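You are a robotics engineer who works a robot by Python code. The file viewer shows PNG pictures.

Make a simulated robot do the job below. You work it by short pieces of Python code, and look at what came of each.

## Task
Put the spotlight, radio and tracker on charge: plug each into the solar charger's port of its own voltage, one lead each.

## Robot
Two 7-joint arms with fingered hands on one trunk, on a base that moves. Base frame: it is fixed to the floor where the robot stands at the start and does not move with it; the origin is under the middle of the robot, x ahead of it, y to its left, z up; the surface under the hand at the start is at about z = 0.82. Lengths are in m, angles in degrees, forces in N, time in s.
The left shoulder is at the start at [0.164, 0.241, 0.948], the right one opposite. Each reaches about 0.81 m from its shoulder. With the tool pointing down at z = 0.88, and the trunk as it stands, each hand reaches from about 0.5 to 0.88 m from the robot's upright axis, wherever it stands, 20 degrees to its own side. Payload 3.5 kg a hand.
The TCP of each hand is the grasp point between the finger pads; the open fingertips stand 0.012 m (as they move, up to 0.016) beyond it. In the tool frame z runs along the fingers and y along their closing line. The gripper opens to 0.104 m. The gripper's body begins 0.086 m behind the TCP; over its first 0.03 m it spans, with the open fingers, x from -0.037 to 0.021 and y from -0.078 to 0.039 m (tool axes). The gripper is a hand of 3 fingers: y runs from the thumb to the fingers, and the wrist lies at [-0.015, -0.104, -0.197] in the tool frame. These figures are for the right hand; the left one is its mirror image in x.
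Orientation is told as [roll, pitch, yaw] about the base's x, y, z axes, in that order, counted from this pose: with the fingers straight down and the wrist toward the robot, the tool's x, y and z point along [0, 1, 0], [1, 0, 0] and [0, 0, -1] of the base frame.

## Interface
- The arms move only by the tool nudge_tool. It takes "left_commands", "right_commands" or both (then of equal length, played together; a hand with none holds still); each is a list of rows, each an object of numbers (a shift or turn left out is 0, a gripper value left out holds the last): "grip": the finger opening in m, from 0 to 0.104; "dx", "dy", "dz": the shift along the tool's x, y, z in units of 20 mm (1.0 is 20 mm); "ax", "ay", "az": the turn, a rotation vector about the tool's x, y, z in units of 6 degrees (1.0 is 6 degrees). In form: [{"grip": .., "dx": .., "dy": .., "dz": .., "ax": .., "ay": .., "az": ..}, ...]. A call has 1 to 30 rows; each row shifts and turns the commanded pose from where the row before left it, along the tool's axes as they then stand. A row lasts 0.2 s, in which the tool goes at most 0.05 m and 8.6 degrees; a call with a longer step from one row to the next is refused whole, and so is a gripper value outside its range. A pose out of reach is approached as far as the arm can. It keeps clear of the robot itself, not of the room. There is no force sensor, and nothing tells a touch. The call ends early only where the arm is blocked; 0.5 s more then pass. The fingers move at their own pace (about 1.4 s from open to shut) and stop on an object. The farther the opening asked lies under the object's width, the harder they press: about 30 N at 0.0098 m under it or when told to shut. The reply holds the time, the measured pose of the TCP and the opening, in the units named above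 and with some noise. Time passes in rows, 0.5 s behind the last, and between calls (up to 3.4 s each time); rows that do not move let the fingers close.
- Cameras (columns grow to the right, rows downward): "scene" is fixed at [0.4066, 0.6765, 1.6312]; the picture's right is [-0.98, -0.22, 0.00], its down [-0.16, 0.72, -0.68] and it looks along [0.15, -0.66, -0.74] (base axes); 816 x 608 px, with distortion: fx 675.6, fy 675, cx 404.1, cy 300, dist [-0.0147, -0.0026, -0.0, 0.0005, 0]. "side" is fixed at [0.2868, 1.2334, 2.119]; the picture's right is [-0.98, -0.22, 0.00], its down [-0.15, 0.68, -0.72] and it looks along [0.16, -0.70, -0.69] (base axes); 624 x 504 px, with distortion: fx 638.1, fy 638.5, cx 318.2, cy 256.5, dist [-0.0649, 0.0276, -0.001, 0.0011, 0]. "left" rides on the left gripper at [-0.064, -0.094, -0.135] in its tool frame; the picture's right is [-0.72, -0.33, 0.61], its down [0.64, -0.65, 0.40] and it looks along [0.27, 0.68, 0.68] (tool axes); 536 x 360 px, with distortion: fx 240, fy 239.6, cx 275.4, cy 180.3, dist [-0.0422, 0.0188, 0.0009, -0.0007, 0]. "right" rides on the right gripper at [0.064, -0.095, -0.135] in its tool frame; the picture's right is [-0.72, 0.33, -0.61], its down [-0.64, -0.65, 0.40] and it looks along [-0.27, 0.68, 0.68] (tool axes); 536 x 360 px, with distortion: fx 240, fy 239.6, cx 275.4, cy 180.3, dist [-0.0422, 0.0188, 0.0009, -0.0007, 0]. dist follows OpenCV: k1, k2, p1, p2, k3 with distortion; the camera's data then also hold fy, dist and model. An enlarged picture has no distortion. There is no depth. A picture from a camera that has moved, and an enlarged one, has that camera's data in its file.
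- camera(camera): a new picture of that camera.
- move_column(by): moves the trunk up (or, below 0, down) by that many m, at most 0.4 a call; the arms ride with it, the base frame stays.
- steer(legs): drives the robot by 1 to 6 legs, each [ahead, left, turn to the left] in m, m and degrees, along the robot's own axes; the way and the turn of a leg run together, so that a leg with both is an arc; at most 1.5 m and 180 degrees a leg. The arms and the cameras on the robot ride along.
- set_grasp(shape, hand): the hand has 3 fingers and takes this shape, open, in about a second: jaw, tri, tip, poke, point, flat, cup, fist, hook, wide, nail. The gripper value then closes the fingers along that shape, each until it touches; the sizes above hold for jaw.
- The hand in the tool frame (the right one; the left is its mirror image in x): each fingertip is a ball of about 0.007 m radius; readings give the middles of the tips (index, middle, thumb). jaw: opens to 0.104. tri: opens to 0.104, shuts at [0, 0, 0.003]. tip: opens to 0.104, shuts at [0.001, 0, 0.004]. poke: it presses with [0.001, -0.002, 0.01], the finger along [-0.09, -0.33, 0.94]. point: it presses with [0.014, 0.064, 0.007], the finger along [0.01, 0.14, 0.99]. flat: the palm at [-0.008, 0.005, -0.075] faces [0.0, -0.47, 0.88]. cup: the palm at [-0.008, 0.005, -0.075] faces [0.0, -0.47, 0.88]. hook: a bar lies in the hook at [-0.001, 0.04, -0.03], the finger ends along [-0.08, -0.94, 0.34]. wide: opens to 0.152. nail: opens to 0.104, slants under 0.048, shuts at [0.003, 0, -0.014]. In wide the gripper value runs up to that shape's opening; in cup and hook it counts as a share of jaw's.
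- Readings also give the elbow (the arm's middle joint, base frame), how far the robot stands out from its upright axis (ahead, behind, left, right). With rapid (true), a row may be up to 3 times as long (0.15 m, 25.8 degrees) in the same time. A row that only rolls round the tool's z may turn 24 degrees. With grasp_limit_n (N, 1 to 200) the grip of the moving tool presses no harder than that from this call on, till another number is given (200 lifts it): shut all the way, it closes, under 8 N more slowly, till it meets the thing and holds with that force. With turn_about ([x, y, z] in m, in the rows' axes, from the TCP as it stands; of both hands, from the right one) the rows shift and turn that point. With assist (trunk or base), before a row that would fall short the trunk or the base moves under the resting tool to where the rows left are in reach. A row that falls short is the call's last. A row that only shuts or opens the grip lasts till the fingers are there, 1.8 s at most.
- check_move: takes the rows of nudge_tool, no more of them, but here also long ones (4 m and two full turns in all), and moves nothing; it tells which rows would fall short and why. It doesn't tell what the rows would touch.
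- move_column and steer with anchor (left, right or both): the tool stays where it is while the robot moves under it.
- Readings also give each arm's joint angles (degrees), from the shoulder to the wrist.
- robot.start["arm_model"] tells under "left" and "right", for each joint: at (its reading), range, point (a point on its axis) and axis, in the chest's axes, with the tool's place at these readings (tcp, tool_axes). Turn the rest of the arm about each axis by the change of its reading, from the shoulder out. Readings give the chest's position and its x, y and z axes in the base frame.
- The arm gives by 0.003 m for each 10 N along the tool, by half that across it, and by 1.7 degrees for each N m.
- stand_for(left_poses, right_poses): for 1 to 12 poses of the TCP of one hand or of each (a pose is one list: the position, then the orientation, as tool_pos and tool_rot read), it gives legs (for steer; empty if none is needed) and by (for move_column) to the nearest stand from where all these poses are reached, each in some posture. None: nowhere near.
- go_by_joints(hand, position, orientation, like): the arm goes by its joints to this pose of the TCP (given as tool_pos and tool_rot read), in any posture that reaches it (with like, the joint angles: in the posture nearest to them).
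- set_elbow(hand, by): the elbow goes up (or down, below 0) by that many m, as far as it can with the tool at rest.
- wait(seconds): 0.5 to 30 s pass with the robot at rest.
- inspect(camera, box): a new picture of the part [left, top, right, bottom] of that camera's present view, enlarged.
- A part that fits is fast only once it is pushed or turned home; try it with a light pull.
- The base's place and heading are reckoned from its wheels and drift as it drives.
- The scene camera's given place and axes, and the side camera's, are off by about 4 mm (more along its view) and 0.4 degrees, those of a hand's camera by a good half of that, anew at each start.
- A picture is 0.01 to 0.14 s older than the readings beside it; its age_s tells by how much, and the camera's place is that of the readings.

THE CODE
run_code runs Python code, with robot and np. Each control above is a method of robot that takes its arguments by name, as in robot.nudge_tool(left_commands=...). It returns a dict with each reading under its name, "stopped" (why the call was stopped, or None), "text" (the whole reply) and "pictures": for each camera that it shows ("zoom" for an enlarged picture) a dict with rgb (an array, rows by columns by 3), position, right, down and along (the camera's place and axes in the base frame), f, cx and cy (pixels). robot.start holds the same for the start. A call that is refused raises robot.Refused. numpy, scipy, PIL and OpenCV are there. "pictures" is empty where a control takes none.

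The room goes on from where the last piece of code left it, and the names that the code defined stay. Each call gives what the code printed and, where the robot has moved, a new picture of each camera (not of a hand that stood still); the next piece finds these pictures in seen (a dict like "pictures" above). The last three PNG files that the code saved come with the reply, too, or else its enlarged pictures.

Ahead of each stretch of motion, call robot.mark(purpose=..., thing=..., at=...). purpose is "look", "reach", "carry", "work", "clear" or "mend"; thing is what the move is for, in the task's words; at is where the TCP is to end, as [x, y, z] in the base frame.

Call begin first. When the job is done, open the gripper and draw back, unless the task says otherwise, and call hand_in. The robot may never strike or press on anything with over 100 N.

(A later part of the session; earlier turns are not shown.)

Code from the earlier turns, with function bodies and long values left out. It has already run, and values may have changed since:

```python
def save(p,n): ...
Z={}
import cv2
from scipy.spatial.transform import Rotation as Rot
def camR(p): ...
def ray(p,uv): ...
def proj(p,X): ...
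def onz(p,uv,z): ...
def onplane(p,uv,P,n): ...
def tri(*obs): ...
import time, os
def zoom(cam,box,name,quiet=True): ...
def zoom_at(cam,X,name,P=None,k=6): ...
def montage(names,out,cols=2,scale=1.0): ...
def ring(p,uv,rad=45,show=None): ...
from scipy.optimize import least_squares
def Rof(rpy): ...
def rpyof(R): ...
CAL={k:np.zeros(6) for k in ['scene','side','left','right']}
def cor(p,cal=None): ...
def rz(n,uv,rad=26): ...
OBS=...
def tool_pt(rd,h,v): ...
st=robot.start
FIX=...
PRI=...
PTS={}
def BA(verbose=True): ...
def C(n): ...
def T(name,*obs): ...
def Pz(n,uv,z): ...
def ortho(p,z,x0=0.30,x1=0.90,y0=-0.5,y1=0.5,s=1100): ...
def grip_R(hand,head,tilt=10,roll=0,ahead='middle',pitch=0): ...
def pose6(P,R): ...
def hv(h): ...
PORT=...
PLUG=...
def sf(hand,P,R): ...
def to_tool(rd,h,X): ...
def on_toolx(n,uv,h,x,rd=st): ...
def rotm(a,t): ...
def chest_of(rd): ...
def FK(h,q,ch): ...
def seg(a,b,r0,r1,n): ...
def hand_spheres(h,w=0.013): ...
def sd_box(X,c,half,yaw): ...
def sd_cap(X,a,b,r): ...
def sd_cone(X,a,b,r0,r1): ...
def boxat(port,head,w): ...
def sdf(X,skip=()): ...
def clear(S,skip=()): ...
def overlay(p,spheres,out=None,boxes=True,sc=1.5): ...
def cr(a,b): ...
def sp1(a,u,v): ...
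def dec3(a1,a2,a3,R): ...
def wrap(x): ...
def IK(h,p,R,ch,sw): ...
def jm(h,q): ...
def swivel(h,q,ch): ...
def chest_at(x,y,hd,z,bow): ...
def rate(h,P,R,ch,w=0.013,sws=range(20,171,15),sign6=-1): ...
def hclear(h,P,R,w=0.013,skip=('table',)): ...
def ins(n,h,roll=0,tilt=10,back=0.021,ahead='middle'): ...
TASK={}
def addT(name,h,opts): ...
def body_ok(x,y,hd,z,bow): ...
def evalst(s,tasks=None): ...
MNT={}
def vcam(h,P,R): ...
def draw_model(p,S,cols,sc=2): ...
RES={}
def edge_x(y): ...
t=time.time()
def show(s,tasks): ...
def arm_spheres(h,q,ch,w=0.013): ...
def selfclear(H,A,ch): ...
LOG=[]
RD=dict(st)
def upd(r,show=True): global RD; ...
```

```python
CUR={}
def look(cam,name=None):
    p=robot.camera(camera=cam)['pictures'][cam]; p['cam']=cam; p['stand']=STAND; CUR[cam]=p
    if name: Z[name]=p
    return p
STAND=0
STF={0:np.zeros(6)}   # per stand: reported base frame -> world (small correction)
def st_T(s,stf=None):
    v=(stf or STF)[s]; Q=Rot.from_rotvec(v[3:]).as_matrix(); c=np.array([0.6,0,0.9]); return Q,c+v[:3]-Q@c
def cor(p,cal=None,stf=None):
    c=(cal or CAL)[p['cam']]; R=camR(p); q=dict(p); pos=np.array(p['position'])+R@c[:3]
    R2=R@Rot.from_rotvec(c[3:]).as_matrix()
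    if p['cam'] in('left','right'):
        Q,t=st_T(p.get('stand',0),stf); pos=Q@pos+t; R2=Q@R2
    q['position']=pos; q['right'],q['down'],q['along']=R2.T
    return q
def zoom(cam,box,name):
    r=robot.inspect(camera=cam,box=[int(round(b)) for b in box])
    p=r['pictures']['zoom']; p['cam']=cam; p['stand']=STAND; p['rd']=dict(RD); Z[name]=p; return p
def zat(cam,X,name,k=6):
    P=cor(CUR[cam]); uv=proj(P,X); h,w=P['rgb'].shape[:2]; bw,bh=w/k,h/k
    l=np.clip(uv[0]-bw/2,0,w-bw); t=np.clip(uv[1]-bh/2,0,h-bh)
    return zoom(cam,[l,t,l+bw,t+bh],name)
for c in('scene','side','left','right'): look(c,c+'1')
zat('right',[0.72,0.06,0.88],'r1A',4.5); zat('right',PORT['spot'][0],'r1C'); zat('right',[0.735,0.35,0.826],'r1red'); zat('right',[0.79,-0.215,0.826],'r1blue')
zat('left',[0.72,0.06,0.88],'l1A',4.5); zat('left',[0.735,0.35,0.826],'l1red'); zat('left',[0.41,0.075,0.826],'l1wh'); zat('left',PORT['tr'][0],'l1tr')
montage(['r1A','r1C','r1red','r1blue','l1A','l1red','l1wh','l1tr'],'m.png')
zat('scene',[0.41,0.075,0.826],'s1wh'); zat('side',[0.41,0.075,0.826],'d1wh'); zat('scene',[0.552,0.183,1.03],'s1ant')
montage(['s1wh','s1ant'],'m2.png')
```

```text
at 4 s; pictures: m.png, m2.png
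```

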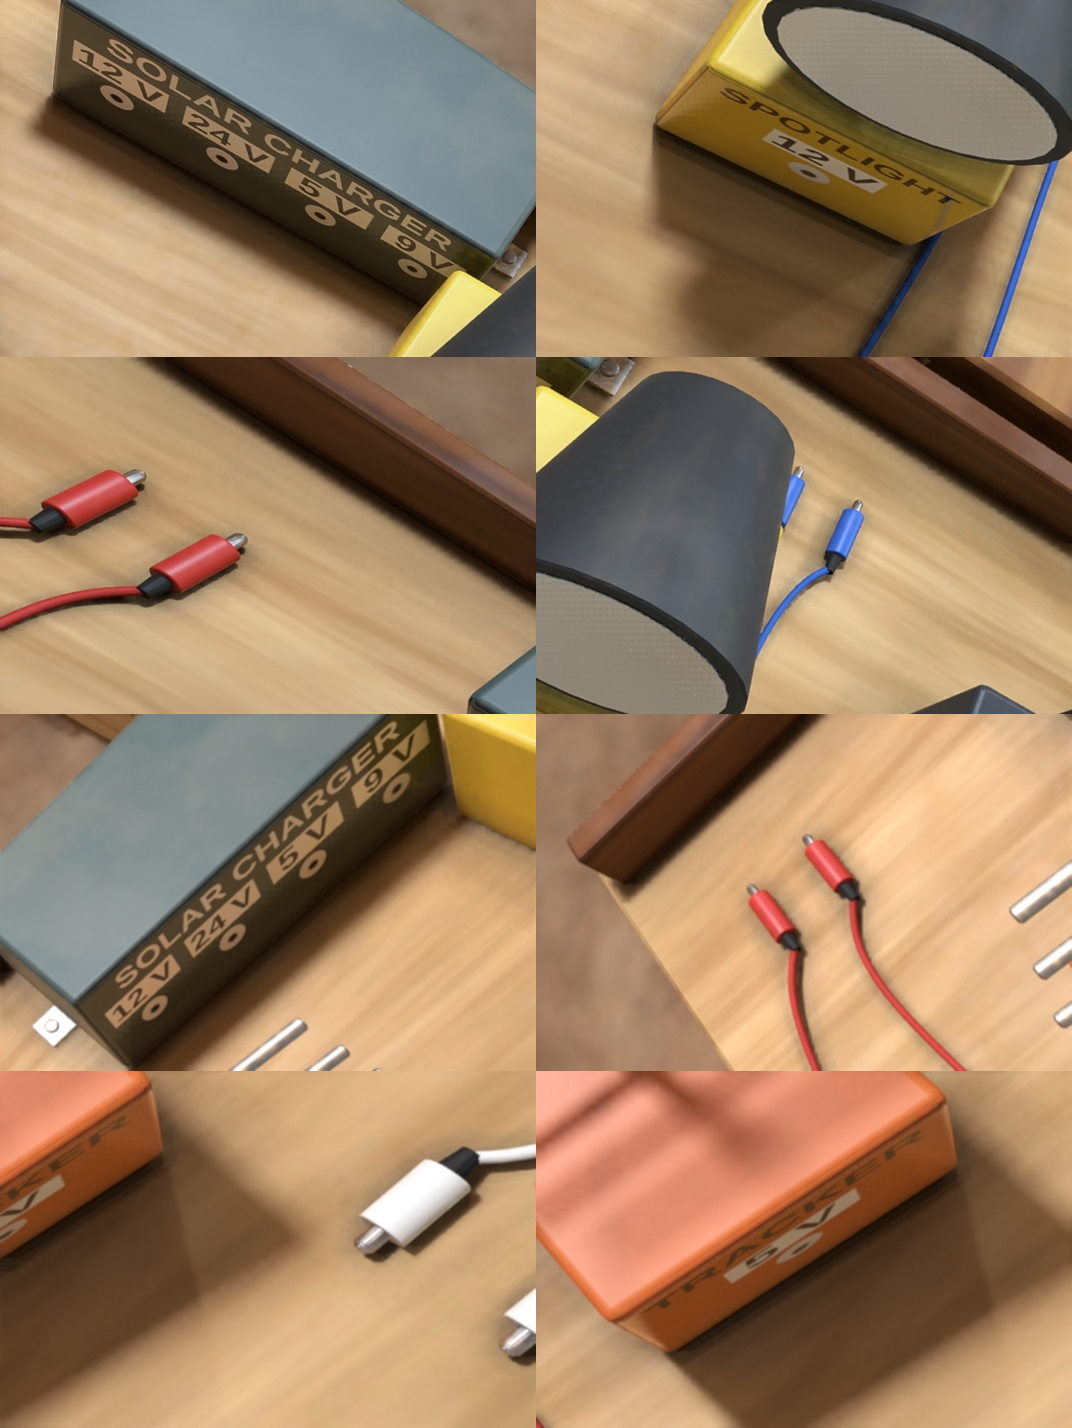

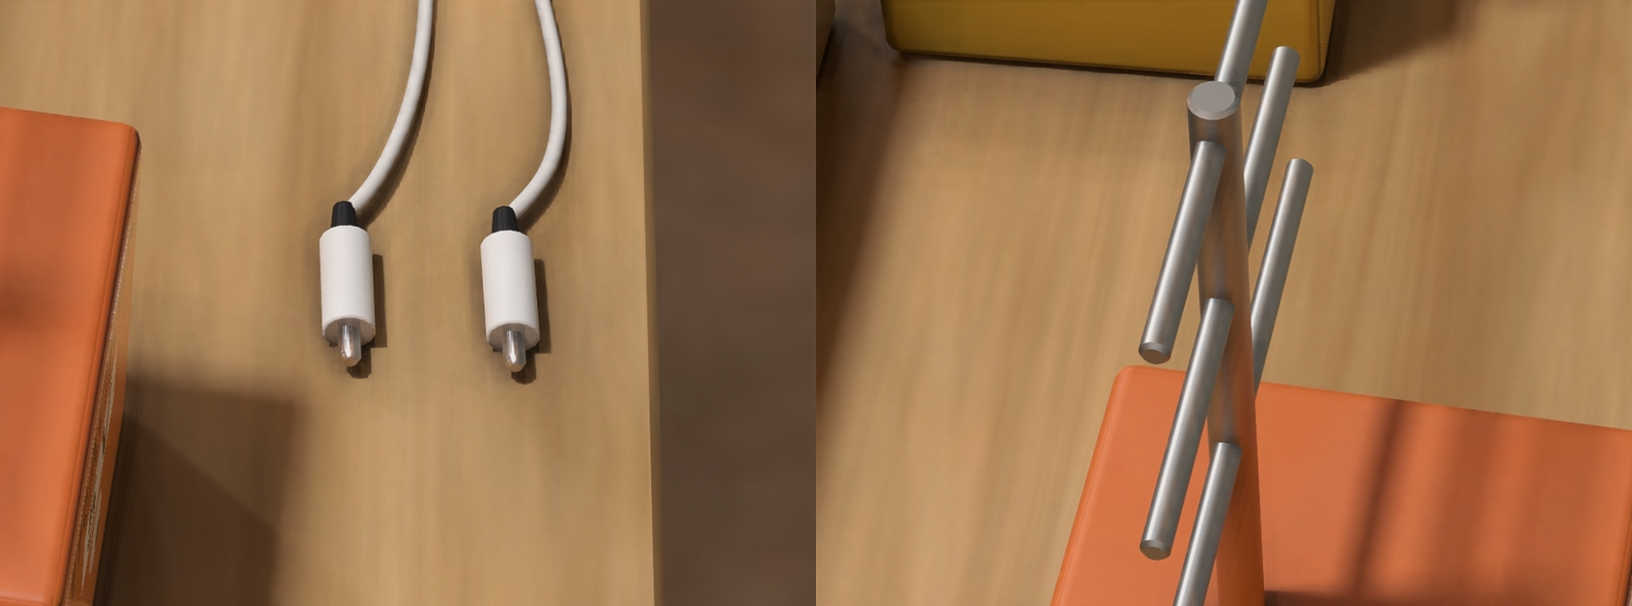

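```python
from scipy.ndimage import map_coordinates
UP=np.array([0,0,1.])
def rectify(p,c,head,hw=0.04,hh=0.035,res=0.0002):
    us=np.arange(-hw,hw+1e-9,res); vs=np.arange(hh,-hh-1e-9,-res); V,U=np.meshgrid(vs,us,indexing='ij')
    X=np.array(c)+U[...,None]*hv(head-90)+V[...,None]*UP
    uv=proj(p,X.reshape(-1,3)).reshape(*U.shape,2).astype(np.float32)
    return cv2.remap(p['rgb'],uv[...,0],uv[...,1],cv2.INTER_CUBIC)
ims=[rectify(C(n),PORT[k][0],PORT[k][1]) for n,k in[('rA','12'),('rB','5'),('rC','spot'),('l_trport','tr'),('r_radio','radio'),('r1C','spot')]]
montage(ims,'m.png',cols=3)
def plug_outline(p,F,d,dims=None):
    """F: centre of the body's front face, d: direction. Returns list of (3D point, 3D point a bit outward, part)"""
    L,rb,lp,rp,lr=dims or DIM; out=[]; o=p['position']
    def sil(c,r):
        v=o-c; v=v-d*(v@d); D=np.linalg.norm(v); v/=D; w=cr(d,v); s=r/D
        return [v*s+sg*w*np.sqrt(1-s*s) for sg in(1,-1)],v,w
    for t in np.linspace(0.003,L-0.003,12):
        for n in sil(F-d*t,rb)[0]: out.append((F-d*t+n*rb,n,'body'))
    for t in np.linspace(0.002,lp-rp,4):
        for n in sil(F+d*t,rp)[0]: out.append((F+d*t+n*rp,n,'pin'))
    c=F+d*(lp-rp); v=(o-c)/np.linalg.norm(o-c); w=cr(d,v); w/=np.linalg.norm(w); e=cr(v,w); e*=np.sign(e@d)
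    for a in np.radians([-50,-25,0,25,50]): n=e*np.cos(a)+w*np.sin(a); out.append((c+n*rp,n,'tip'))
    _,v,w=sil(F,rb); behind=(o-F)@d<0
    for a in np.radians([-65,-50,-35,35,50,65]):
        n=v*np.cos(a)+w*np.sin(a)
        out.append((F+(n if behind else -n)*(rb-0.0002),d,'front')); out.append((F-d*L+(-n if behind else n)*(rb-0.0002),-d,'rear'))
    return out
DIM=(0.030,0.0063,0.010,0.00275,0.010)
def draw_plug(p,F,d,im=None,sc=1,col=(0,255,0),dims=None):
    if im is None: im=cv2.resize(p['rgb'],None,fx=sc,fy=sc,interpolation=cv2.INTER_CUBIC)
    for X,n,k in plug_outline(p,F,d,dims):
        uv=(proj(p,X)+0.5)*sc-0.5
        if np.abs(uv).max()<5000: cv2.circle(im,(int(uv[0]*16),int(uv[1]*16)),20,col,-1,cv2.LINE_AA,4)
    return im
def crop_on(p,X,half=0.035,size=400):
    """virtual enlarged picture about a world point"""
    uv=proj(p,X); r=half*p['f']/((np.array(X)-p['position'])@p['along']); s=size/(2*r)
    M=np.array([[s,0,size/2-s*uv[0]],[0,s,size/2-s*uv[1]]]); q=dict(p); q['rgb']=cv2.warpAffine(p['rgb'],M,(size,size),flags=cv2.INTER_CUBIC)
    q['f']=p['f']*s; q['fy']=p.get('fy',p['f'])*s; q['cx']=p['cx']*s+M[0,2]; q['cy']=p['cy']*s+M[1,2]; return q
F=np.array([0.7476,0.3305,0.8257]); 
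ims=[]
for n in('s_red','d_red','r_red','r1red','l_red6','l1red'):
    q=crop_on(C(n),F-0.012*hv(6.5)); ims.append(draw_plug(q,F,hv(6.5)))
montage(ims,'m2.png',cols=3)
```

```text
at 4 s; pictures: m.png, m2.png
```

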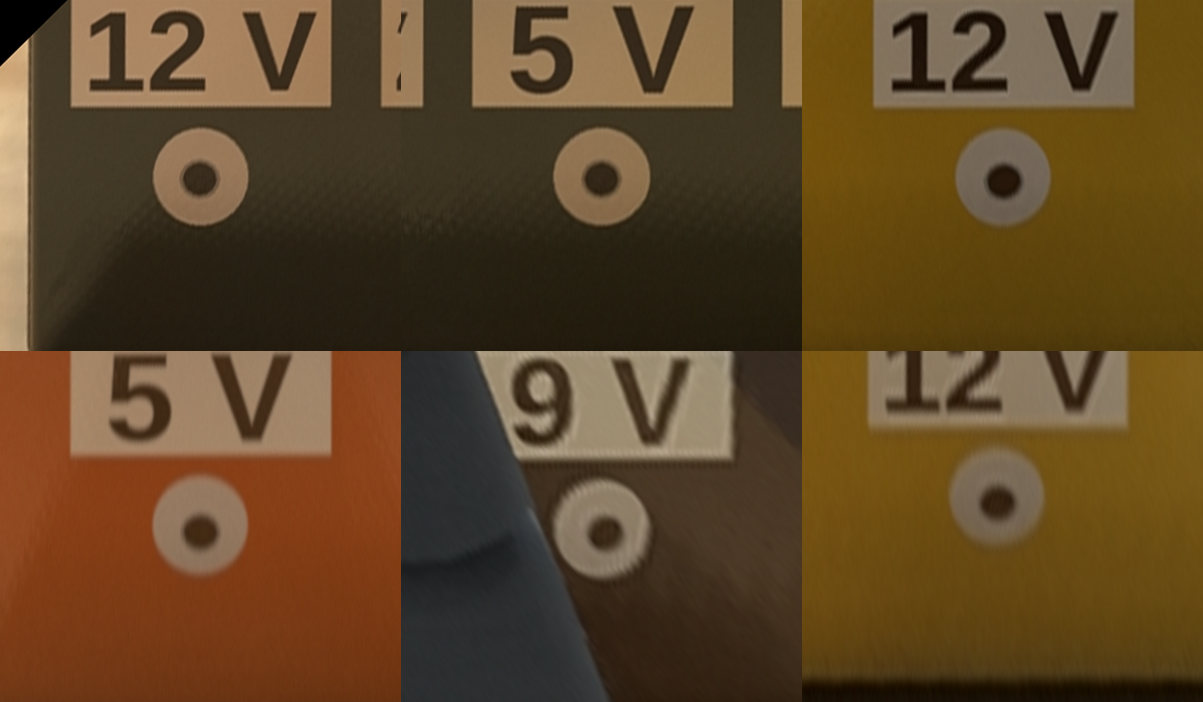

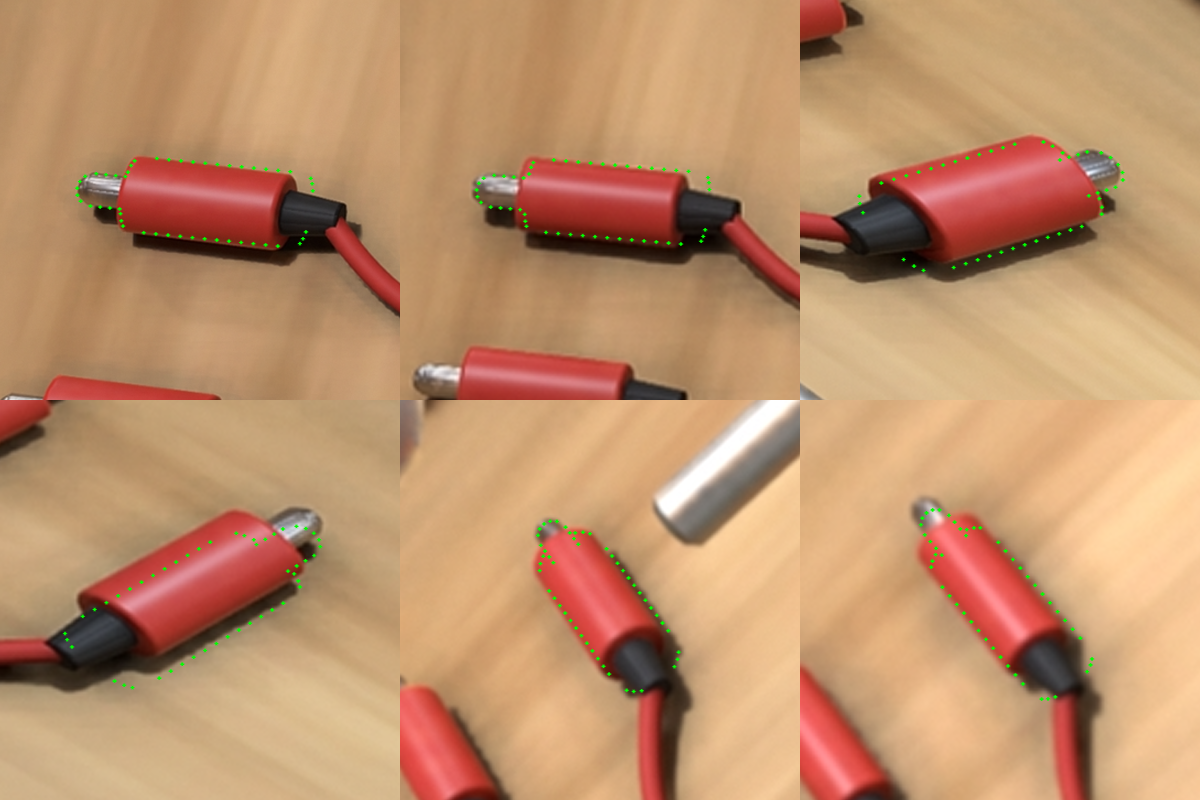

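```python
for h in('left','right'):
    p=CUR[h]; Rt=Rof(RD[h+'_tool_rot']); print(h,Rt.T@(p['position']-np.array(RD[h+'_tool_pos'])),MNT[h][0],np.degrees(Rot.from_matrix((Rt.T@camR(p))@MNT[h][1].T).as_rotvec()), FK(h,RD[h+'_joint angles'],chest_of(RD))[0]-RD[h+'_tool_pos'],rpyof(FK(h,RD[h+'_joint angles'],chest_of(RD))[1]),RD[h+'_tool_rot'])
def ring_obs(n,c,head,maxoff=0.008,dbg=False):
    """finds the ring near world point c in picture n; returns pixel of its centre and score"""
    p=C(n); res=0.0002; hw=0.0125+maxoff
    im=rectify(p,c,head,hw,hw,res).astype(np.float32); g=im[...,2]*0.7+im[...,1]*0.3
    k=int(0.0125/res); yy,xx=np.mgrid[-k:k+1,-k:k+1]; rr=np.hypot(xx,yy)*res
    t=np.clip((0.0095-rr)/0.0008,-1,1).astype(np.float32); m=((rr>0.0055)&(rr<0.0125)).astype(np.float32)
    r=cv2.matchTemplate(g,t,cv2.TM_CCOEFF_NORMED,mask=m); r=np.nan_to_num(r,posinf=0,neginf=0); y,x=np.unravel_index(r.argmax(),r.shape)
    def sub(a,b,c_): return 0.5*(a-c_)/(a-2*b+c_)
    if not(0<x<r.shape[1]-1 and 0<y<r.shape[0]-1): return None,0,None
    u=(x+sub(r[y,x-1],r[y,x],r[y,x+1])+k)*res-hw; v=hw-(y+sub(r[y-1,x],r[y,x],r[y+1,x])+k)*res
    return tuple(proj(p,np.array(c)+u*hv(head-90)+v*UP)),float(r.max()),(round(u*1000,2),round(v*1000,2))
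PTS['spport']=PORT['spot'][0]; PTS['trport']=PORT['tr'][0]; PTS['raport']=PORT['radio'][0]
HEAD={'p12':6.5,'p24':6.5,'p5':6.5,'p9':6.5,'spport':6.5,'trport':2.7,'raport':6.5}
def add_rings(n,keys,sig=1.0,thr=0.8,maxoff=0.008):
    for k in keys:
        uv,sc,off=ring_obs(n,PTS[k],HEAD[k],maxoff); print(n,k,np.round(uv,1) if uv else None,round(sc,2),off)
        if sc>thr:
            OBS[k]=[o for o in OBS.get(k,[]) if o[0]!=n]+[(n,uv,sig)]
for n,ks in[('rA',['p12','p24']),('rB',['p5','p9']),('lB',['p5','p9']),('sA',['p12','p24']),('sB',['p5','p9']),('dA',['p12','p24','p5','p9']),('rC',['spport']),('l_trport',['trport']),('r1A',['p12','p24','p5','p9']),('l1A',['p12','p24','p5','p9']),('r1C',['spport']),('l1tr',['trport'])]:
    add_rings(n,ks,0.5 if n[0] in 'rl' else 0.7)
OBS['red1tip']+=[('r1red',(238,184),2),('l1red',(274,127),2)]; OBS['red2tip']+=[('r1red',(136,120),2),('l1red',(218,176),2)]
OBS['wh1tip']+=[('l1wh',(368,170),3)]; OBS['bolt']+=[('l1A',(52,311),1.5)]
OBS['antL1']+=[('l1red',(482,200),2)];OBS['antL2']+=[('l1red',(505,258),2)];OBS['antL3']+=[('l1red',(525,307),2)]
OBS['bl1tip']=[('s_blue',(190,222),3),('d_ch',(299,33),2),('r1blue',(322,149),2)]; OBS['bl2tip']=[('s_blue',(162,316),3),('d_ch',(292,65),2),('r1blue',(263,115),2)]
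SHOT={}
def shot_key(p): return (p['cam'],tuple(np.round(p['position'],4)),tuple(np.round(p['along'],4))) if p['cam'] in('left','right') else None
def cor(p,cal=None,stf=None,shot=None):
    c=(cal or CAL)[p['cam']]; R=camR(p); q=dict(p); pos=np.array(p['position'])+R@c[:3]
    R2=R@Rot.from_rotvec(c[3:]).as_matrix()
    if p['cam'] in('left','right'):
        e=(SHOT if shot is None else shot).get(shot_key(p))
        if e is not None:
            tcp=np.array(p['position'])-R@(MNT[p['cam']][1].T@MNT[p['cam']][0]); Q=Rot.from_rotvec(e[3:]).as_matrix(); pos=tcp+e[:3]+Q@(pos-tcp); R2=Q@R2
        Q,t=st_T(p.get('stand',0),stf); pos=Q@pos+t; R2=Q@R2
    q['position']=pos; q['right'],q['down'],q['along']=R2.T
    return q
SIG_SHOT=np.array([0.0005]*3+[np.radians(0.1)]*3); SIG_ST=np.array([0.01,0.01,0.0007,np.radians(0.05),np.radians(0.05),np.radians(1.0)])
EXTRA=[]
def BA(verbose=False,pts=True):
    names=list(OBS); cams=list(CAL); sts=[s for s in STF if s!=0]
    shots=sorted({shot_key(Z[o[0]]) for n in names for o in OBS[n]}-{None})
    x0=np.concatenate([CAL[c] for c in cams]+[STF[s] for s in sts]+[SHOT.get(s,np.zeros(6)) for s in shots]+[PTS[n] if n in PTS else tri(*[(C(o[0]),o[1]) for o in OBS[n]])[0] for n in names])
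    i1=24; i2=i1+6*len(sts); i3=i2+6*len(shots); pics=sorted({o[0] for n in names for o in OBS[n]}|{f[0] for f in FIX})
    by={pc:[(j,o[1],o[2]) for j,n in enumerate(names) for o in OBS[n] if o[0]==pc] for pc in pics}; cache={}
    def res(x,detail=False):
        cal={c:x[6*i:6*i+6] for i,c in enumerate(cams)}; stf={0:np.zeros(6),**{s:x[i1+6*i:i1+6*i+6] for i,s in enumerate(sts)}}; sh={s:x[i2+6*i:i2+6*i+6] for i,s in enumerate(shots)}; X=x[i3:].reshape(-1,3)
        r=[cal[c]/np.array(PRI[c]) for c in cams]+[stf[s]/SIG_ST for s in sts]+[sh[s]/SIG_SHOT for s in shots]; D=[]; Cc={}
        for pc in pics:
            z=Z[pc]; sk=shot_key(z); key=(pc,cal[z['cam']].tobytes(),stf[z.get('stand',0)].tobytes() if sk else 0,sh[sk].tobytes() if sk in sh else 0)
            if key not in cache: q=cor(z,cal,stf,sh); cache[key]=(q['position'],np.array([q['right'],q['down'],q['along']]).T)
            o,R=Cc[pc]=cache[key]
            if by[pc]:
                c=(X[[b[0] for b in by[pc]]]-o)@R; e=c[:,:2]/c[:,2:]*z['f']+[z['cx'],z['cy']]-np.array([b[1] for b in by[pc]]); r.append((e/np.array([b[2] for b in by[pc]])[:,None]).ravel())
                if detail: D+=[(names[b[0]],pc,np.round(e[i]/z['f']*c[i,2]*1000,2)) for i,b in enumerate(by[pc])]
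        for f in FIX:
            pc,uv,Xf,s=f[:4]; z=Z[pc]; o,R=Cc[pc]
            if len(f)>4: Q,t=st_T(f[4],stf); Xf=Q@Xf+t
            c=(Xf-o)@R; e=(c[:2]/c[2]*z['f']+[z['cx'],z['cy']]-np.array(uv))/z['f']*c[2]; r.append(e/s); D.append(('fix',pc,np.round(e*1000,2)))
        P=dict(zip(names,X))
        for fn in EXTRA: r.append(np.atleast_1d(fn(P)))
        return D if detail else np.concatenate(r)
    s=least_squares(res,x0,x_scale=0.003,loss='soft_l1',f_scale=2,max_nfev=25); x=s.x
    sd=np.sqrt(np.diag(np.linalg.inv(s.jac.T@s.jac))); f6=lambda v:np.round(np.r_[v[:3]*1000,np.degrees(v[3:])],2)
    for i,c in enumerate(cams): CAL[c]=x[6*i:6*i+6]; print(c,f6(CAL[c]),'sd',f6(sd[6*i:6*i+6]))
    for i,c in enumerate(sts): STF[c]=x[i1+6*i:i1+6*i+6]; print('stand',c,f6(STF[c]),'sd',f6(sd[i1+6*i:i1+6*i+6]))
    for i,c in enumerate(shots): SHOT[c]=x[i2+6*i:i2+6*i+6]; print('shot',c[0],np.round(c[1],3),f6(SHOT[c]))
    for j,n in enumerate(names):
        PTS[n]=x[i3+3*j:i3+3*j+3]
        if pts: print(n,PTS[n],np.round(sd[i3+3*j:i3+3*j+3]*1000,1))
    print('cost',s.cost,len(s.fun)-len(x))
    for d in res(x,True):
        if verbose or np.abs(d[2]).max()>0.5: print(d)
EXTRA=[lambda P:np.array([P[k][2]-P['p12'][2] for k in('p24','p5','p9','spport','trport')])/0.0003, lambda P:np.array([P[k][2]-P['red1tip'][2] for k in('red2tip','wh1tip','bl1tip','bl2tip')])/0.0004]
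BA()
```

```text
left [-0.0638 -0.0948 -0.1343] [-0.0644 -0.0954 -0.135 ] [-0.1369 -0.0747  0.2242] [ 0.0006  0.0005 -0.0002] [0.001  0.3463 0.1332] [0.0, 0.3, 0.1]
right [ 0.0663 -0.0959 -0.1342] [ 0.0629 -0.0962 -0.1348] [-0.0842 -0.0251  0.1888] [ 0.0003  0.0017 -0.0005] [ 0.1092 -0.2414 -0.0618] [0.1, -0.2, 0.0]
rA p12 [166.1 145.8] 0.96 (np.float64(0.06), np.float64(-0.1))
rA p24 [356.7 277.9] 0.96 (np.float64(0.09), np.float64(-0.1))
rB p5 [180.3 155.5] 0.95 (np.float64(0.05), np.float64(-0.09))
rB p9 [341.2 266.9] 0.95 (np.float64(0.01), np.float64(0.08))
lB p5 [218.7 289.8] 0.97 (np.float64(-0.01), np.float64(-0.1))
lB p9 [368.6 139.2] 0.96 (np.float64(-0.04), np.float64(-0.29))
sA p12 [365.  437.6] 0.98 (np.float64(0.2), np.float64(-0.29))
sA p24 [423.9 236.7] 0.98 (np.float64(0.31), np.float64(-0.27))
sB p5 [370.1 412. ] 0.97 (np.float64(0.05), np.float64(-0.01))
sB p9 [420.2 241.7] 0.97 (np.float64(-0.08), np.float64(0.16))
dA p12 [290.5 410. ] 0.96 (np.float64(-0.94), np.float64(1.15))
dA p24 [315.1 310.1] 0.96 (np.float64(-0.33), np.float64(0.54))
dA p5 [338.5 215.3] 0.95 (np.float64(0.1), np.float64(0.12))
dA p9 [360.8 124.9] 0.94 (np.float64(0.73), np.float64(-0.32))
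rC spport [262.7 185.3] 0.99 (np.float64(0.12), np.float64(-0.21))
l_trport trport [281.3 198. ] 0.98 (np.float64(-0.07), np.float64(0.35))
r1A p12 [116.6  97.4] 0.98 (np.float64(0.13), np.float64(5.7))
r1A p24 [221.9 158.2] 0.98 (np.float64(-0.13), np.float64(5.63))
r1A p5 [320.  214.9] 0.97 (np.float64(-0.48), np.float64(5.69))
r1A p9 [412.1 268. ] 0.97 (np.float64(-0.76), np.float64(5.86))
l1A p12 [154.2 293.5] 0.97 (np.float64(-0.17), np.float64(5.01))
l1A p24 [231.9 222.7] 0.97 (np.float64(-0.37), np.float64(4.57))
l1A p5 [312.2 149.7] 0.96 (np.float64(-0.71), np.float64(4.22))
l1A p9 [395.7  73.7] 0.97 (np.float64(-0.89), np.float64(3.91))
r1C spport [272.6 172.3] 0.98 (np.float64(-1.09), np.float64(6.27))
l1tr trport None 0 None
scene [ 1.41 -1.11  2.24 -0.27  0.18 -0.05] sd [1.44 1.36 2.06 0.09 0.1  0.11]
side [ 0.35  1.3   1.06 -0.21 -0.19  0.12] sd [2.29 2.27 3.74 0.08 0.08 0.12]
left [-0.   -0.48 -0.68 -0.08  0.08 -0.23] sd [1.53 0.99 1.18 0.12 0.13 0.11]
right [ 0.68  1.44  0.15 -0.15 -0.01  0.06] sd [1.35 1.56 1.6  0.14 0.13 0.11]
shot left [0.371 0.189 1.23 ] [ 0.18 -0.09 -0.02 -0.05 -0.03  0.05]
shot left [0.374 0.19  1.5  ] [-0.18  0.06  0.05  0.01  0.05 -0.01]
shot right [ 0.414 -0.064  1.547] [-0.02 -0.04 -0.37 -0.04  0.08 -0.01]
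shot right [ 0.414 -0.066  1.276] [-0.02 -0.04  0.36  0.04 -0.06 -0.01]
p12 [0.7128 0.1493 0.8597] [1.1 1.4 1.8]
p24 [0.7198 0.0874 0.8597] [1.1 1.5 1.8]
p5 [0.7268 0.0256 0.8597] [1.1 1.6 1.8]
p9 [ 0.7338 -0.0362  0.8597] [1.1 1.7 1.8]
red1tip [0.756  0.331  0.8235] [1.4 1.4 2. ]
red2tip [0.7526 0.3721 0.8236] [1.4 1.5 2.1]
wh1tip [0.4222 0.0924 0.8236] [0.9 1.5 2. ]
mast [0.553  0.1823 1.0872] [0.8 1.4 1.5]
antL1 [0.5506 0.2368 1.0781] [0.9 1.3 1.5]
antL2 [0.5494 0.2472 1.0334] [0.8 1.3 1.5]
antL3 [0.5486 0.257  0.9884] [0.9 1.3 1.7]
bolt [0.769  0.2047 0.8224] [1.5 1.6 2.3]
spport [ 0.6042 -0.1357  0.8598] [1.  1.8 1.8]
trport [0.4701 0.1789 0.8597] [0.9 1.3 1.8]
bl1tip [ 0.8238 -0.2336  0.8235] [1.6 2.4 2.1]
bl2tip [ 0.8183 -0.1942  0.8235] [1.6 2.3 2.1]
cost 15.654562836735288 111
('wh1tip', 'd_ant', array([-0.02,  0.79]))
('bolt', 'd_ch', array([-0.14,  0.54]))
('bl1tip', 'd_ch', array([-2.3 , -0.92]))
('bl2tip', 'd_ch', array([-2.62, -1.21]))
('red1tip', 'l1red', array([-0.83, -0.55]))
('red2tip', 'l1red', array([-0.93, -0.16]))
('bl1tip', 'r1blue', array([-0.59, -0.1 ]))
('bl2tip', 'r1blue', array([-0.61,  0.05]))
('spport', 's_far', array([ 1.54, -0.53]))
('fix', 's_rh', array([0.62, 1.  ]))
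('fix', 's_rh', array([-0.57,  0.71]))
('fix', 's_lh', array([ 0.72, -1.36]))
('fix', 's_lh', array([ 0.54, -1.24]))
('fix', 'd_rh', array([-0.59,  1.06]))
('fix', 'd_rh', array([-0.88,  0.69]))
('fix', 'd_ant', array([ 0.04, -1.  ]))
('fix', 'd_ant', array([ 0.78, -0.66]))
at 4 s; pictures: none, as the robot has not moved
```

```python
for k in('bl1tip','bl2tip'): OBS[k]=[o for o in OBS[k] if o[0]!='d_ch']
robot.mark(purpose='reach',thing='plug of a lead',at=[0.39,0.065,0.83])
r=upd(robot.set_grasp(shape='tip',hand='right'))
for c in('scene','side','right'): look(c)
zat('side',tool_pt(RD,'right',[0,0.02,-0.04]),'d_tip'); zoom('right',[190,90,420,340],'r_tip')
montage(['d_tip','r_tip'],'m.png')
```

```text
time_s: 4.8
left_tool_pos: [0.4662, 0.254, 1.3656]
left_tool_rot: [0.0, 0.2, 0.1]
left_gripper_width: 0.1037
left_shape: jaw
left_fingertips: [[-0.0065, 0.0579, 0.0034], [0.0111, 0.0591, 0.0045], [0.0, -0.0591, 0.0021]]
left_joint angles: [123.8, 41.5, -58.1, 88.6, 81.5, -115.3, 43.3]
left_elbow: [0.2681, 0.4201, 1.349]
right_tool_pos: [0.5086, -0.1284, 1.4121]
right_tool_rot: [0.1, -0.3, 0.0]
right_gripper_width: 0.1032
right_shape: tip
right_fingertips: [[0.0011, 0.0577, 0.0032], [-0.0094, -0.0039, -0.0417], [0.0006, -0.0582, 0.0026]]
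right_joint angles: [128.6, 15.0, -57.1, 62.8, 69.7, -115.1, 41.9]
right_elbow: [0.3041, -0.2957, 1.3936]
trunk travel left (down, up): [-0.32, 0.434]
robot x, y, heading: [-0.0026, -0.0032, -0.1]
stands out: [0.576, 0.24, 0.499, 0.373]
chest position: [0.0411, 0.0004, 1.2267]
chest axes: [[0.9937, 0.0, -0.112], [0.0, 1.0, 0.0], [0.112, 0.0, 0.9937]]
at 5 s; pictures: scene, side, m.png
```

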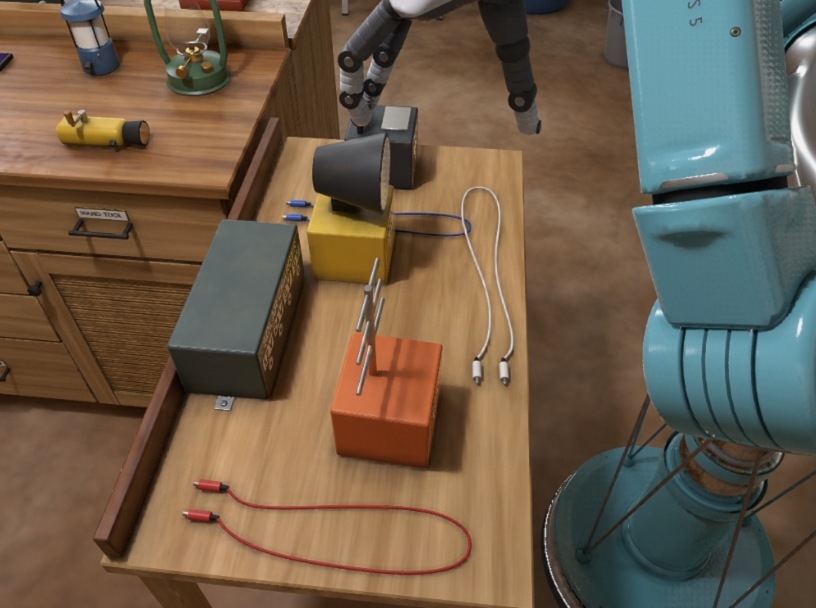

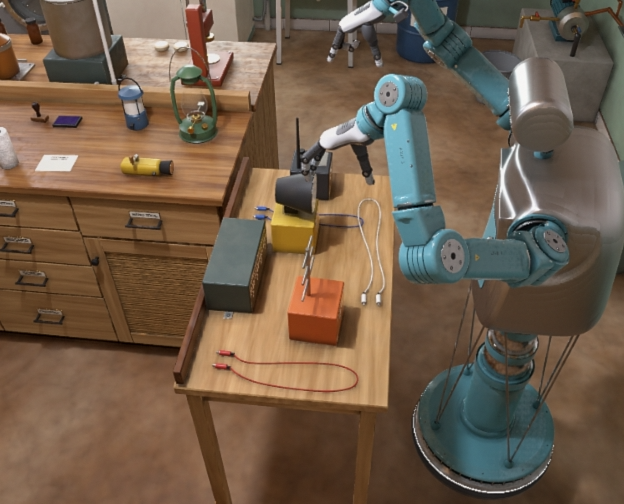

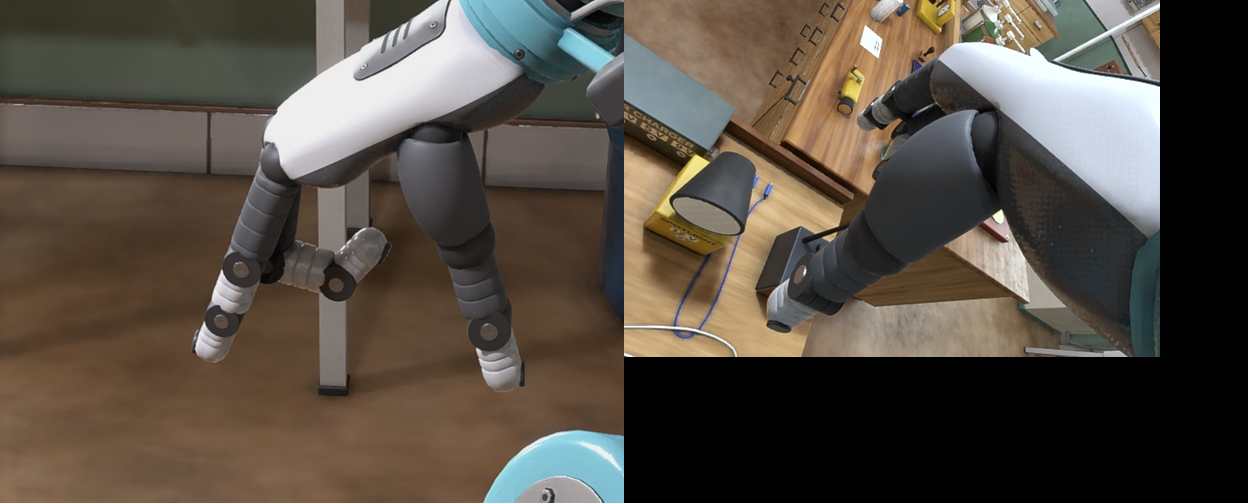

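```python
print(CUR['right']['position'],CUR['right']['along'],Z['right1']['position'],Z['right1']['along'],CUR['right']['age_s'],Z['right1']['age_s'])
def hand_spheres(h,w=0.013):
    g=w/2+0.007; k=(0.059-g)/0.0455; S=[]
    it=[0.001,g,0.004]; iD=[0.003,0.0535-0.030*k,-0.012+0.002*k]; iP=[0.006,0.044-0.010*k,-0.036+0.002*k]; iM=[0.012,0.030,-0.079]
    mt=[-0.0094,-0.004,-0.0417]; mD=[-0.012,0.012,-0.031]; mP=[-0.015,0.039,-0.036]; mM=[-0.017,0.032,-0.082]
    tt=[0,-g,0.003]; tI=[-0.001,-0.053+0.029*k,-0.018+0.003*k]; tM=[-0.002,-0.041+0.012*k,-0.049]; tb=[-0.003,-0.028,-0.08]
    for t_,D,P,M in[(it,iD,iP,iM),(mt,mD,mP,mM)]:
        S+=seg(t_,D,0.007,0.009,3)+seg(D,P,0.009,0.0095,4)[1:]+seg(P,M,0.0095,0.011,5)[1:]
    S+=seg(tt,tI,0.007,0.009,3)+seg(tI,tM,0.009,0.012,4)[1:]+seg(tM,tb,0.014,0.016,3)[1:]
    for x in(-0.019,0.004): S+=seg([x,0.018,-0.092],[x*0.6-0.006,-0.045,-0.125],0.018,0.026,5)
    W=np.array([-0.015,-0.104,-0.197]); a=np.array([0,0.6,0.8])
    S+=seg(W+a*0.085,W+a*0.03,0.036,0.042,3)
    S+=[[0.068,-0.105,-0.147,0.021],[0.04,-0.088,-0.15,0.016]]
    S=np.array(S)
    if h=='left': S[:,0]*=-1
    return S
PIN=np.array([0.0005,0,0.0035])
def pinch(h): return PIN*np.array([1 if h=='right' else -1,1,1])
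def pick_pose(h,F,head,tilt,mis=0,back=0.015,roll=0):
    R=grip_R(h,head+mis,tilt,roll); G=np.array(F)-back*hv(head); return G-R@pinch(h),R
def ins_pose(h,port,tilt,mis=0,roll=0,back=0.015,gap=0):
    P,hd=PORT[port]; f=hv(hd); R=grip_R(h,hd+mis,tilt,0); sg=-1 if h=='right' else 1
    R=rotm(f,np.radians(roll)*sg)@R
    return P-(back+gap)*f-R@pinch(h),R
print(rpyof(ins_pose('right','12',12,0,30)[1]),rpyof(ins('12','right',30,12)[1]),rpyof(ins_pose('left','12',12,0,30)[1]),rpyof(ins('12','left',30,12)[1]))
def hc2(h,P,R,w=0.02):
    H=hand_spheres(h,w); Wc=np.array([[-0.015*(1 if h=='right' else -1),-0.104,-0.197,0.05]]); H=np.r_[H,Wc]; H=np.c_[H[:,:3]@R.T+np.array(P),H[:,3]]
    c=clear(H,('table',)); return '%.0f%s%d'%(c[0]*1000,c[1],c[2])
PF={'red1':([0.7487,0.330,0.825],6.5),'red2':([0.7453,0.371,0.825],6.5),'bl1':([0.8166,-0.2347,0.825],9),'bl2':([0.811,-0.1953,0.825],9),'wh1':([0.4235,0.0853,0.825],100),'wh2':([0.3843,0.078,0.825],100)}
for n in('bl1','bl2'):
    for tilt in(10,15,20):
        print(n,tilt,[(m,hc2('right',*pick_pose('right',*PF[n],tilt,m),0.026)) for m in(-30,-20,-10,0,10,15,20,25)])
for n in('red1','wh1','wh2'):
    print(n,[(t,hc2('right',*pick_pose('right',*PF[n],t),0.026)) for t in(12,16,20,25)])
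for port in('9','radio'):
  for tilt,mis in[(10,15),(15,15),(15,20),(15,-20),(20,-25)]:
    print(port,tilt,mis,[(r,hc2('right',*ins_pose('right',port,tilt,mis,r))) for r in((35,40,45,50,55,60) if port=='9' else(0,20,40))])
for port in('12','spot','5','tr'):
  for tilt in(14,20):
    print(port,tilt,[(r,hc2('right',*ins_pose('right',port,tilt,0,r)),hc2('right',*ins_pose('right',port,tilt,0,r,gap=0.016))) for r in(0,15,30,45)])
```

```text
[ 0.4146 -0.0647  1.5465] [ 0.6886 -0.2669 -0.6742] [ 0.4138 -0.0645  1.547 ] [ 0.6873 -0.2674 -0.6753] 0.024 0.026
[-12.   30.   96.5] [-12.   30.   96.5] [ 12.   30.  -83.5] [ 12.   30.  -83.5]
bl1 10 [(-30, '-15rant43'), (-20, '-10rant41'), (-10, '-17rant41'), (0, '1knob41'), (10, '14radio41'), (15, '20radio41'), (20, '27radio41'), (25, '36radio41')]
bl1 15 [(-30, '-30rant43'), (-20, '-16rant43'), (-10, '-13rant41'), (0, '-13knob41'), (10, '1knob41'), (15, '6radio41'), (20, '14radio41'), (25, '23radio41')]
bl1 20 [(-30, '-38rant43'), (-20, '-33rant43'), (-10, '-15rant43'), (0, '-25knob41'), (10, '-12knob41'), (15, '-6radio41'), (20, '-0radio41'), (25, '10radio41')]
bl2 10 [(-30, '-1rant43'), (-20, '6rant43'), (-10, '3rant41'), (0, '-6rant41'), (10, '10rant41'), (15, '17spot9'), (20, '16spot9'), (25, '15spot9')]
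bl2 15 [(-30, '-4rant43'), (-20, '-5rant43'), (-10, '4rant43'), (0, '-13rant41'), (10, '-1rant41'), (15, '6radio41'), (20, '10spot9'), (25, '10spot9')]
bl2 20 [(-30, '-1rant43'), (-20, '-11rant43'), (-10, '-10rant43'), (0, '-14rant41'), (10, '-11rant41'), (15, '-6radio41'), (20, '-1radio41'), (25, '7spot9')]
red1 [(12, '44tr41'), (16, '33tr41'), (20, '22tr41'), (25, '10tr41')]
wh1 [(12, '7a243'), (16, '16a343'), (20, '26a343'), (25, '37spot41')]
wh2 [(12, '34a243'), (16, '41tr38'), (20, '47tr38'), (25, '56tr38')]
9 10 15 [(35, '-1ch28'), (40, '-1ch29'), (45, '-4ch29'), (50, '-5ch29'), (55, '-7ch30'), (60, '-10ch30')]
9 15 15 [(35, '-9head41'), (40, '2ch22'), (45, '2ch22'), (50, '2ch22'), (55, '2ch30'), (60, '0ch30')]
9 15 20 [(35, '-8head41'), (40, '0ch22'), (45, '0ch22'), (50, '0ch22'), (55, '0ch22'), (60, '-1ch30')]
9 15 -20 [(35, '-12ch15'), (40, '-12ch15'), (45, '-12ch15'), (50, '-12ch15'), (55, '-12ch15'), (60, '-12ch15')]
9 20 -25 [(35, '-12ch15'), (40, '-12ch15'), (45, '-12ch15'), (50, '-12ch15'), (55, '-12ch15'), (60, '-12ch15')]
radio 10 15 [(0, '1radio22'), (20, '1radio22'), (40, '1radio22')]
radio 15 15 [(0, '2radio22'), (20, '2radio22'), (40, '2radio22')]
radio 15 20 [(0, '0radio22'), (20, '0radio22'), (40, '0radio22')]
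radio 15 -20 [(0, '-12radio15'), (20, '-12radio15'), (40, '-12radio15')]
radio 20 -25 [(0, '-12radio15'), (20, '-12radio15'), (40, '-12radio15')]
12 14 [(0, '1ch15', '16ch15'), (15, '1ch14', '17ch14'), (30, '2ch13', '5a241'), (45, '2ch12', '0a241')]
12 20 [(0, '5ch15', '21ch15'), (15, '6ch14', '21ch14'), (30, '6ch13', '4a241'), (45, '6ch12', '-6a241')]
spot 14 [(0, '0spot15', '16spot15'), (15, '0spot15', '16spot15'), (30, '0spot15', '16spot15'), (45, '0spot15', '16spot15')]
spot 20 [(0, '4spot15', '20spot15'), (15, '4spot15', '20spot15'), (30, '4spot15', '20spot15'), (45, '4spot15', '20spot15')]
5 14 [(0, '-37head41', '-25head43'), (15, '-2head41', '-6head41'), (30, '-0ch15', '16ch15'), (45, '-0ch15', '16ch15')]
5 20 [(0, '-30head43', '-34head43'), (15, '-10head41', '-4head41'), (30, '4ch15', '20ch15'), (45, '4ch15', '20ch15')]
tr 14 [(0, '0tr15', '16tr15'), (15, '0tr15', '16tr15'), (30, '0tr15', '16tr15'), (45, '0tr15', '16tr15')]
tr 20 [(0, '4tr15', '20tr15'), (15, '4tr15', '20tr15'), (30, '4tr15', '20tr15'), (45, '4tr15', '20tr15')]
at 5 s; pictures: none, as the robot has not moved
```

```python
p=zoom('side',[400,230,624,500],'d_strut'); q=cor(p); im=p['rgb'].copy(); ch=chest_of(RD)
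V=np.array([ch[0]+ch[1]@np.array([x,y,z]) for x in(-0.14,0.10) for y in(-0.16,0.16) for z in(-0.33,0.07)]); U=proj(q,V)
for i in range(8):
    for j in(1,2,4):
        if not i&j: cv2.line(im,tuple(U[i].astype(int)),tuple(U[i|j].astype(int)),(255,255,0),1)
for z,r,col in[(0.15,0.24,(255,0,0)),(0.9,0.16,(0,255,0))]:
    U=proj(q,np.array([[r*np.cos(a),r*np.sin(a),z] for a in np.linspace(0,6.3,40)])); cv2.polylines(im,[U.astype(np.int32)],False,col,1)
p2=zoom('scene',[530,330,816,608],'s_strut')
montage([im,'s_strut'],'m.png')
```

```text
at 5 s; pictures: m.png
```

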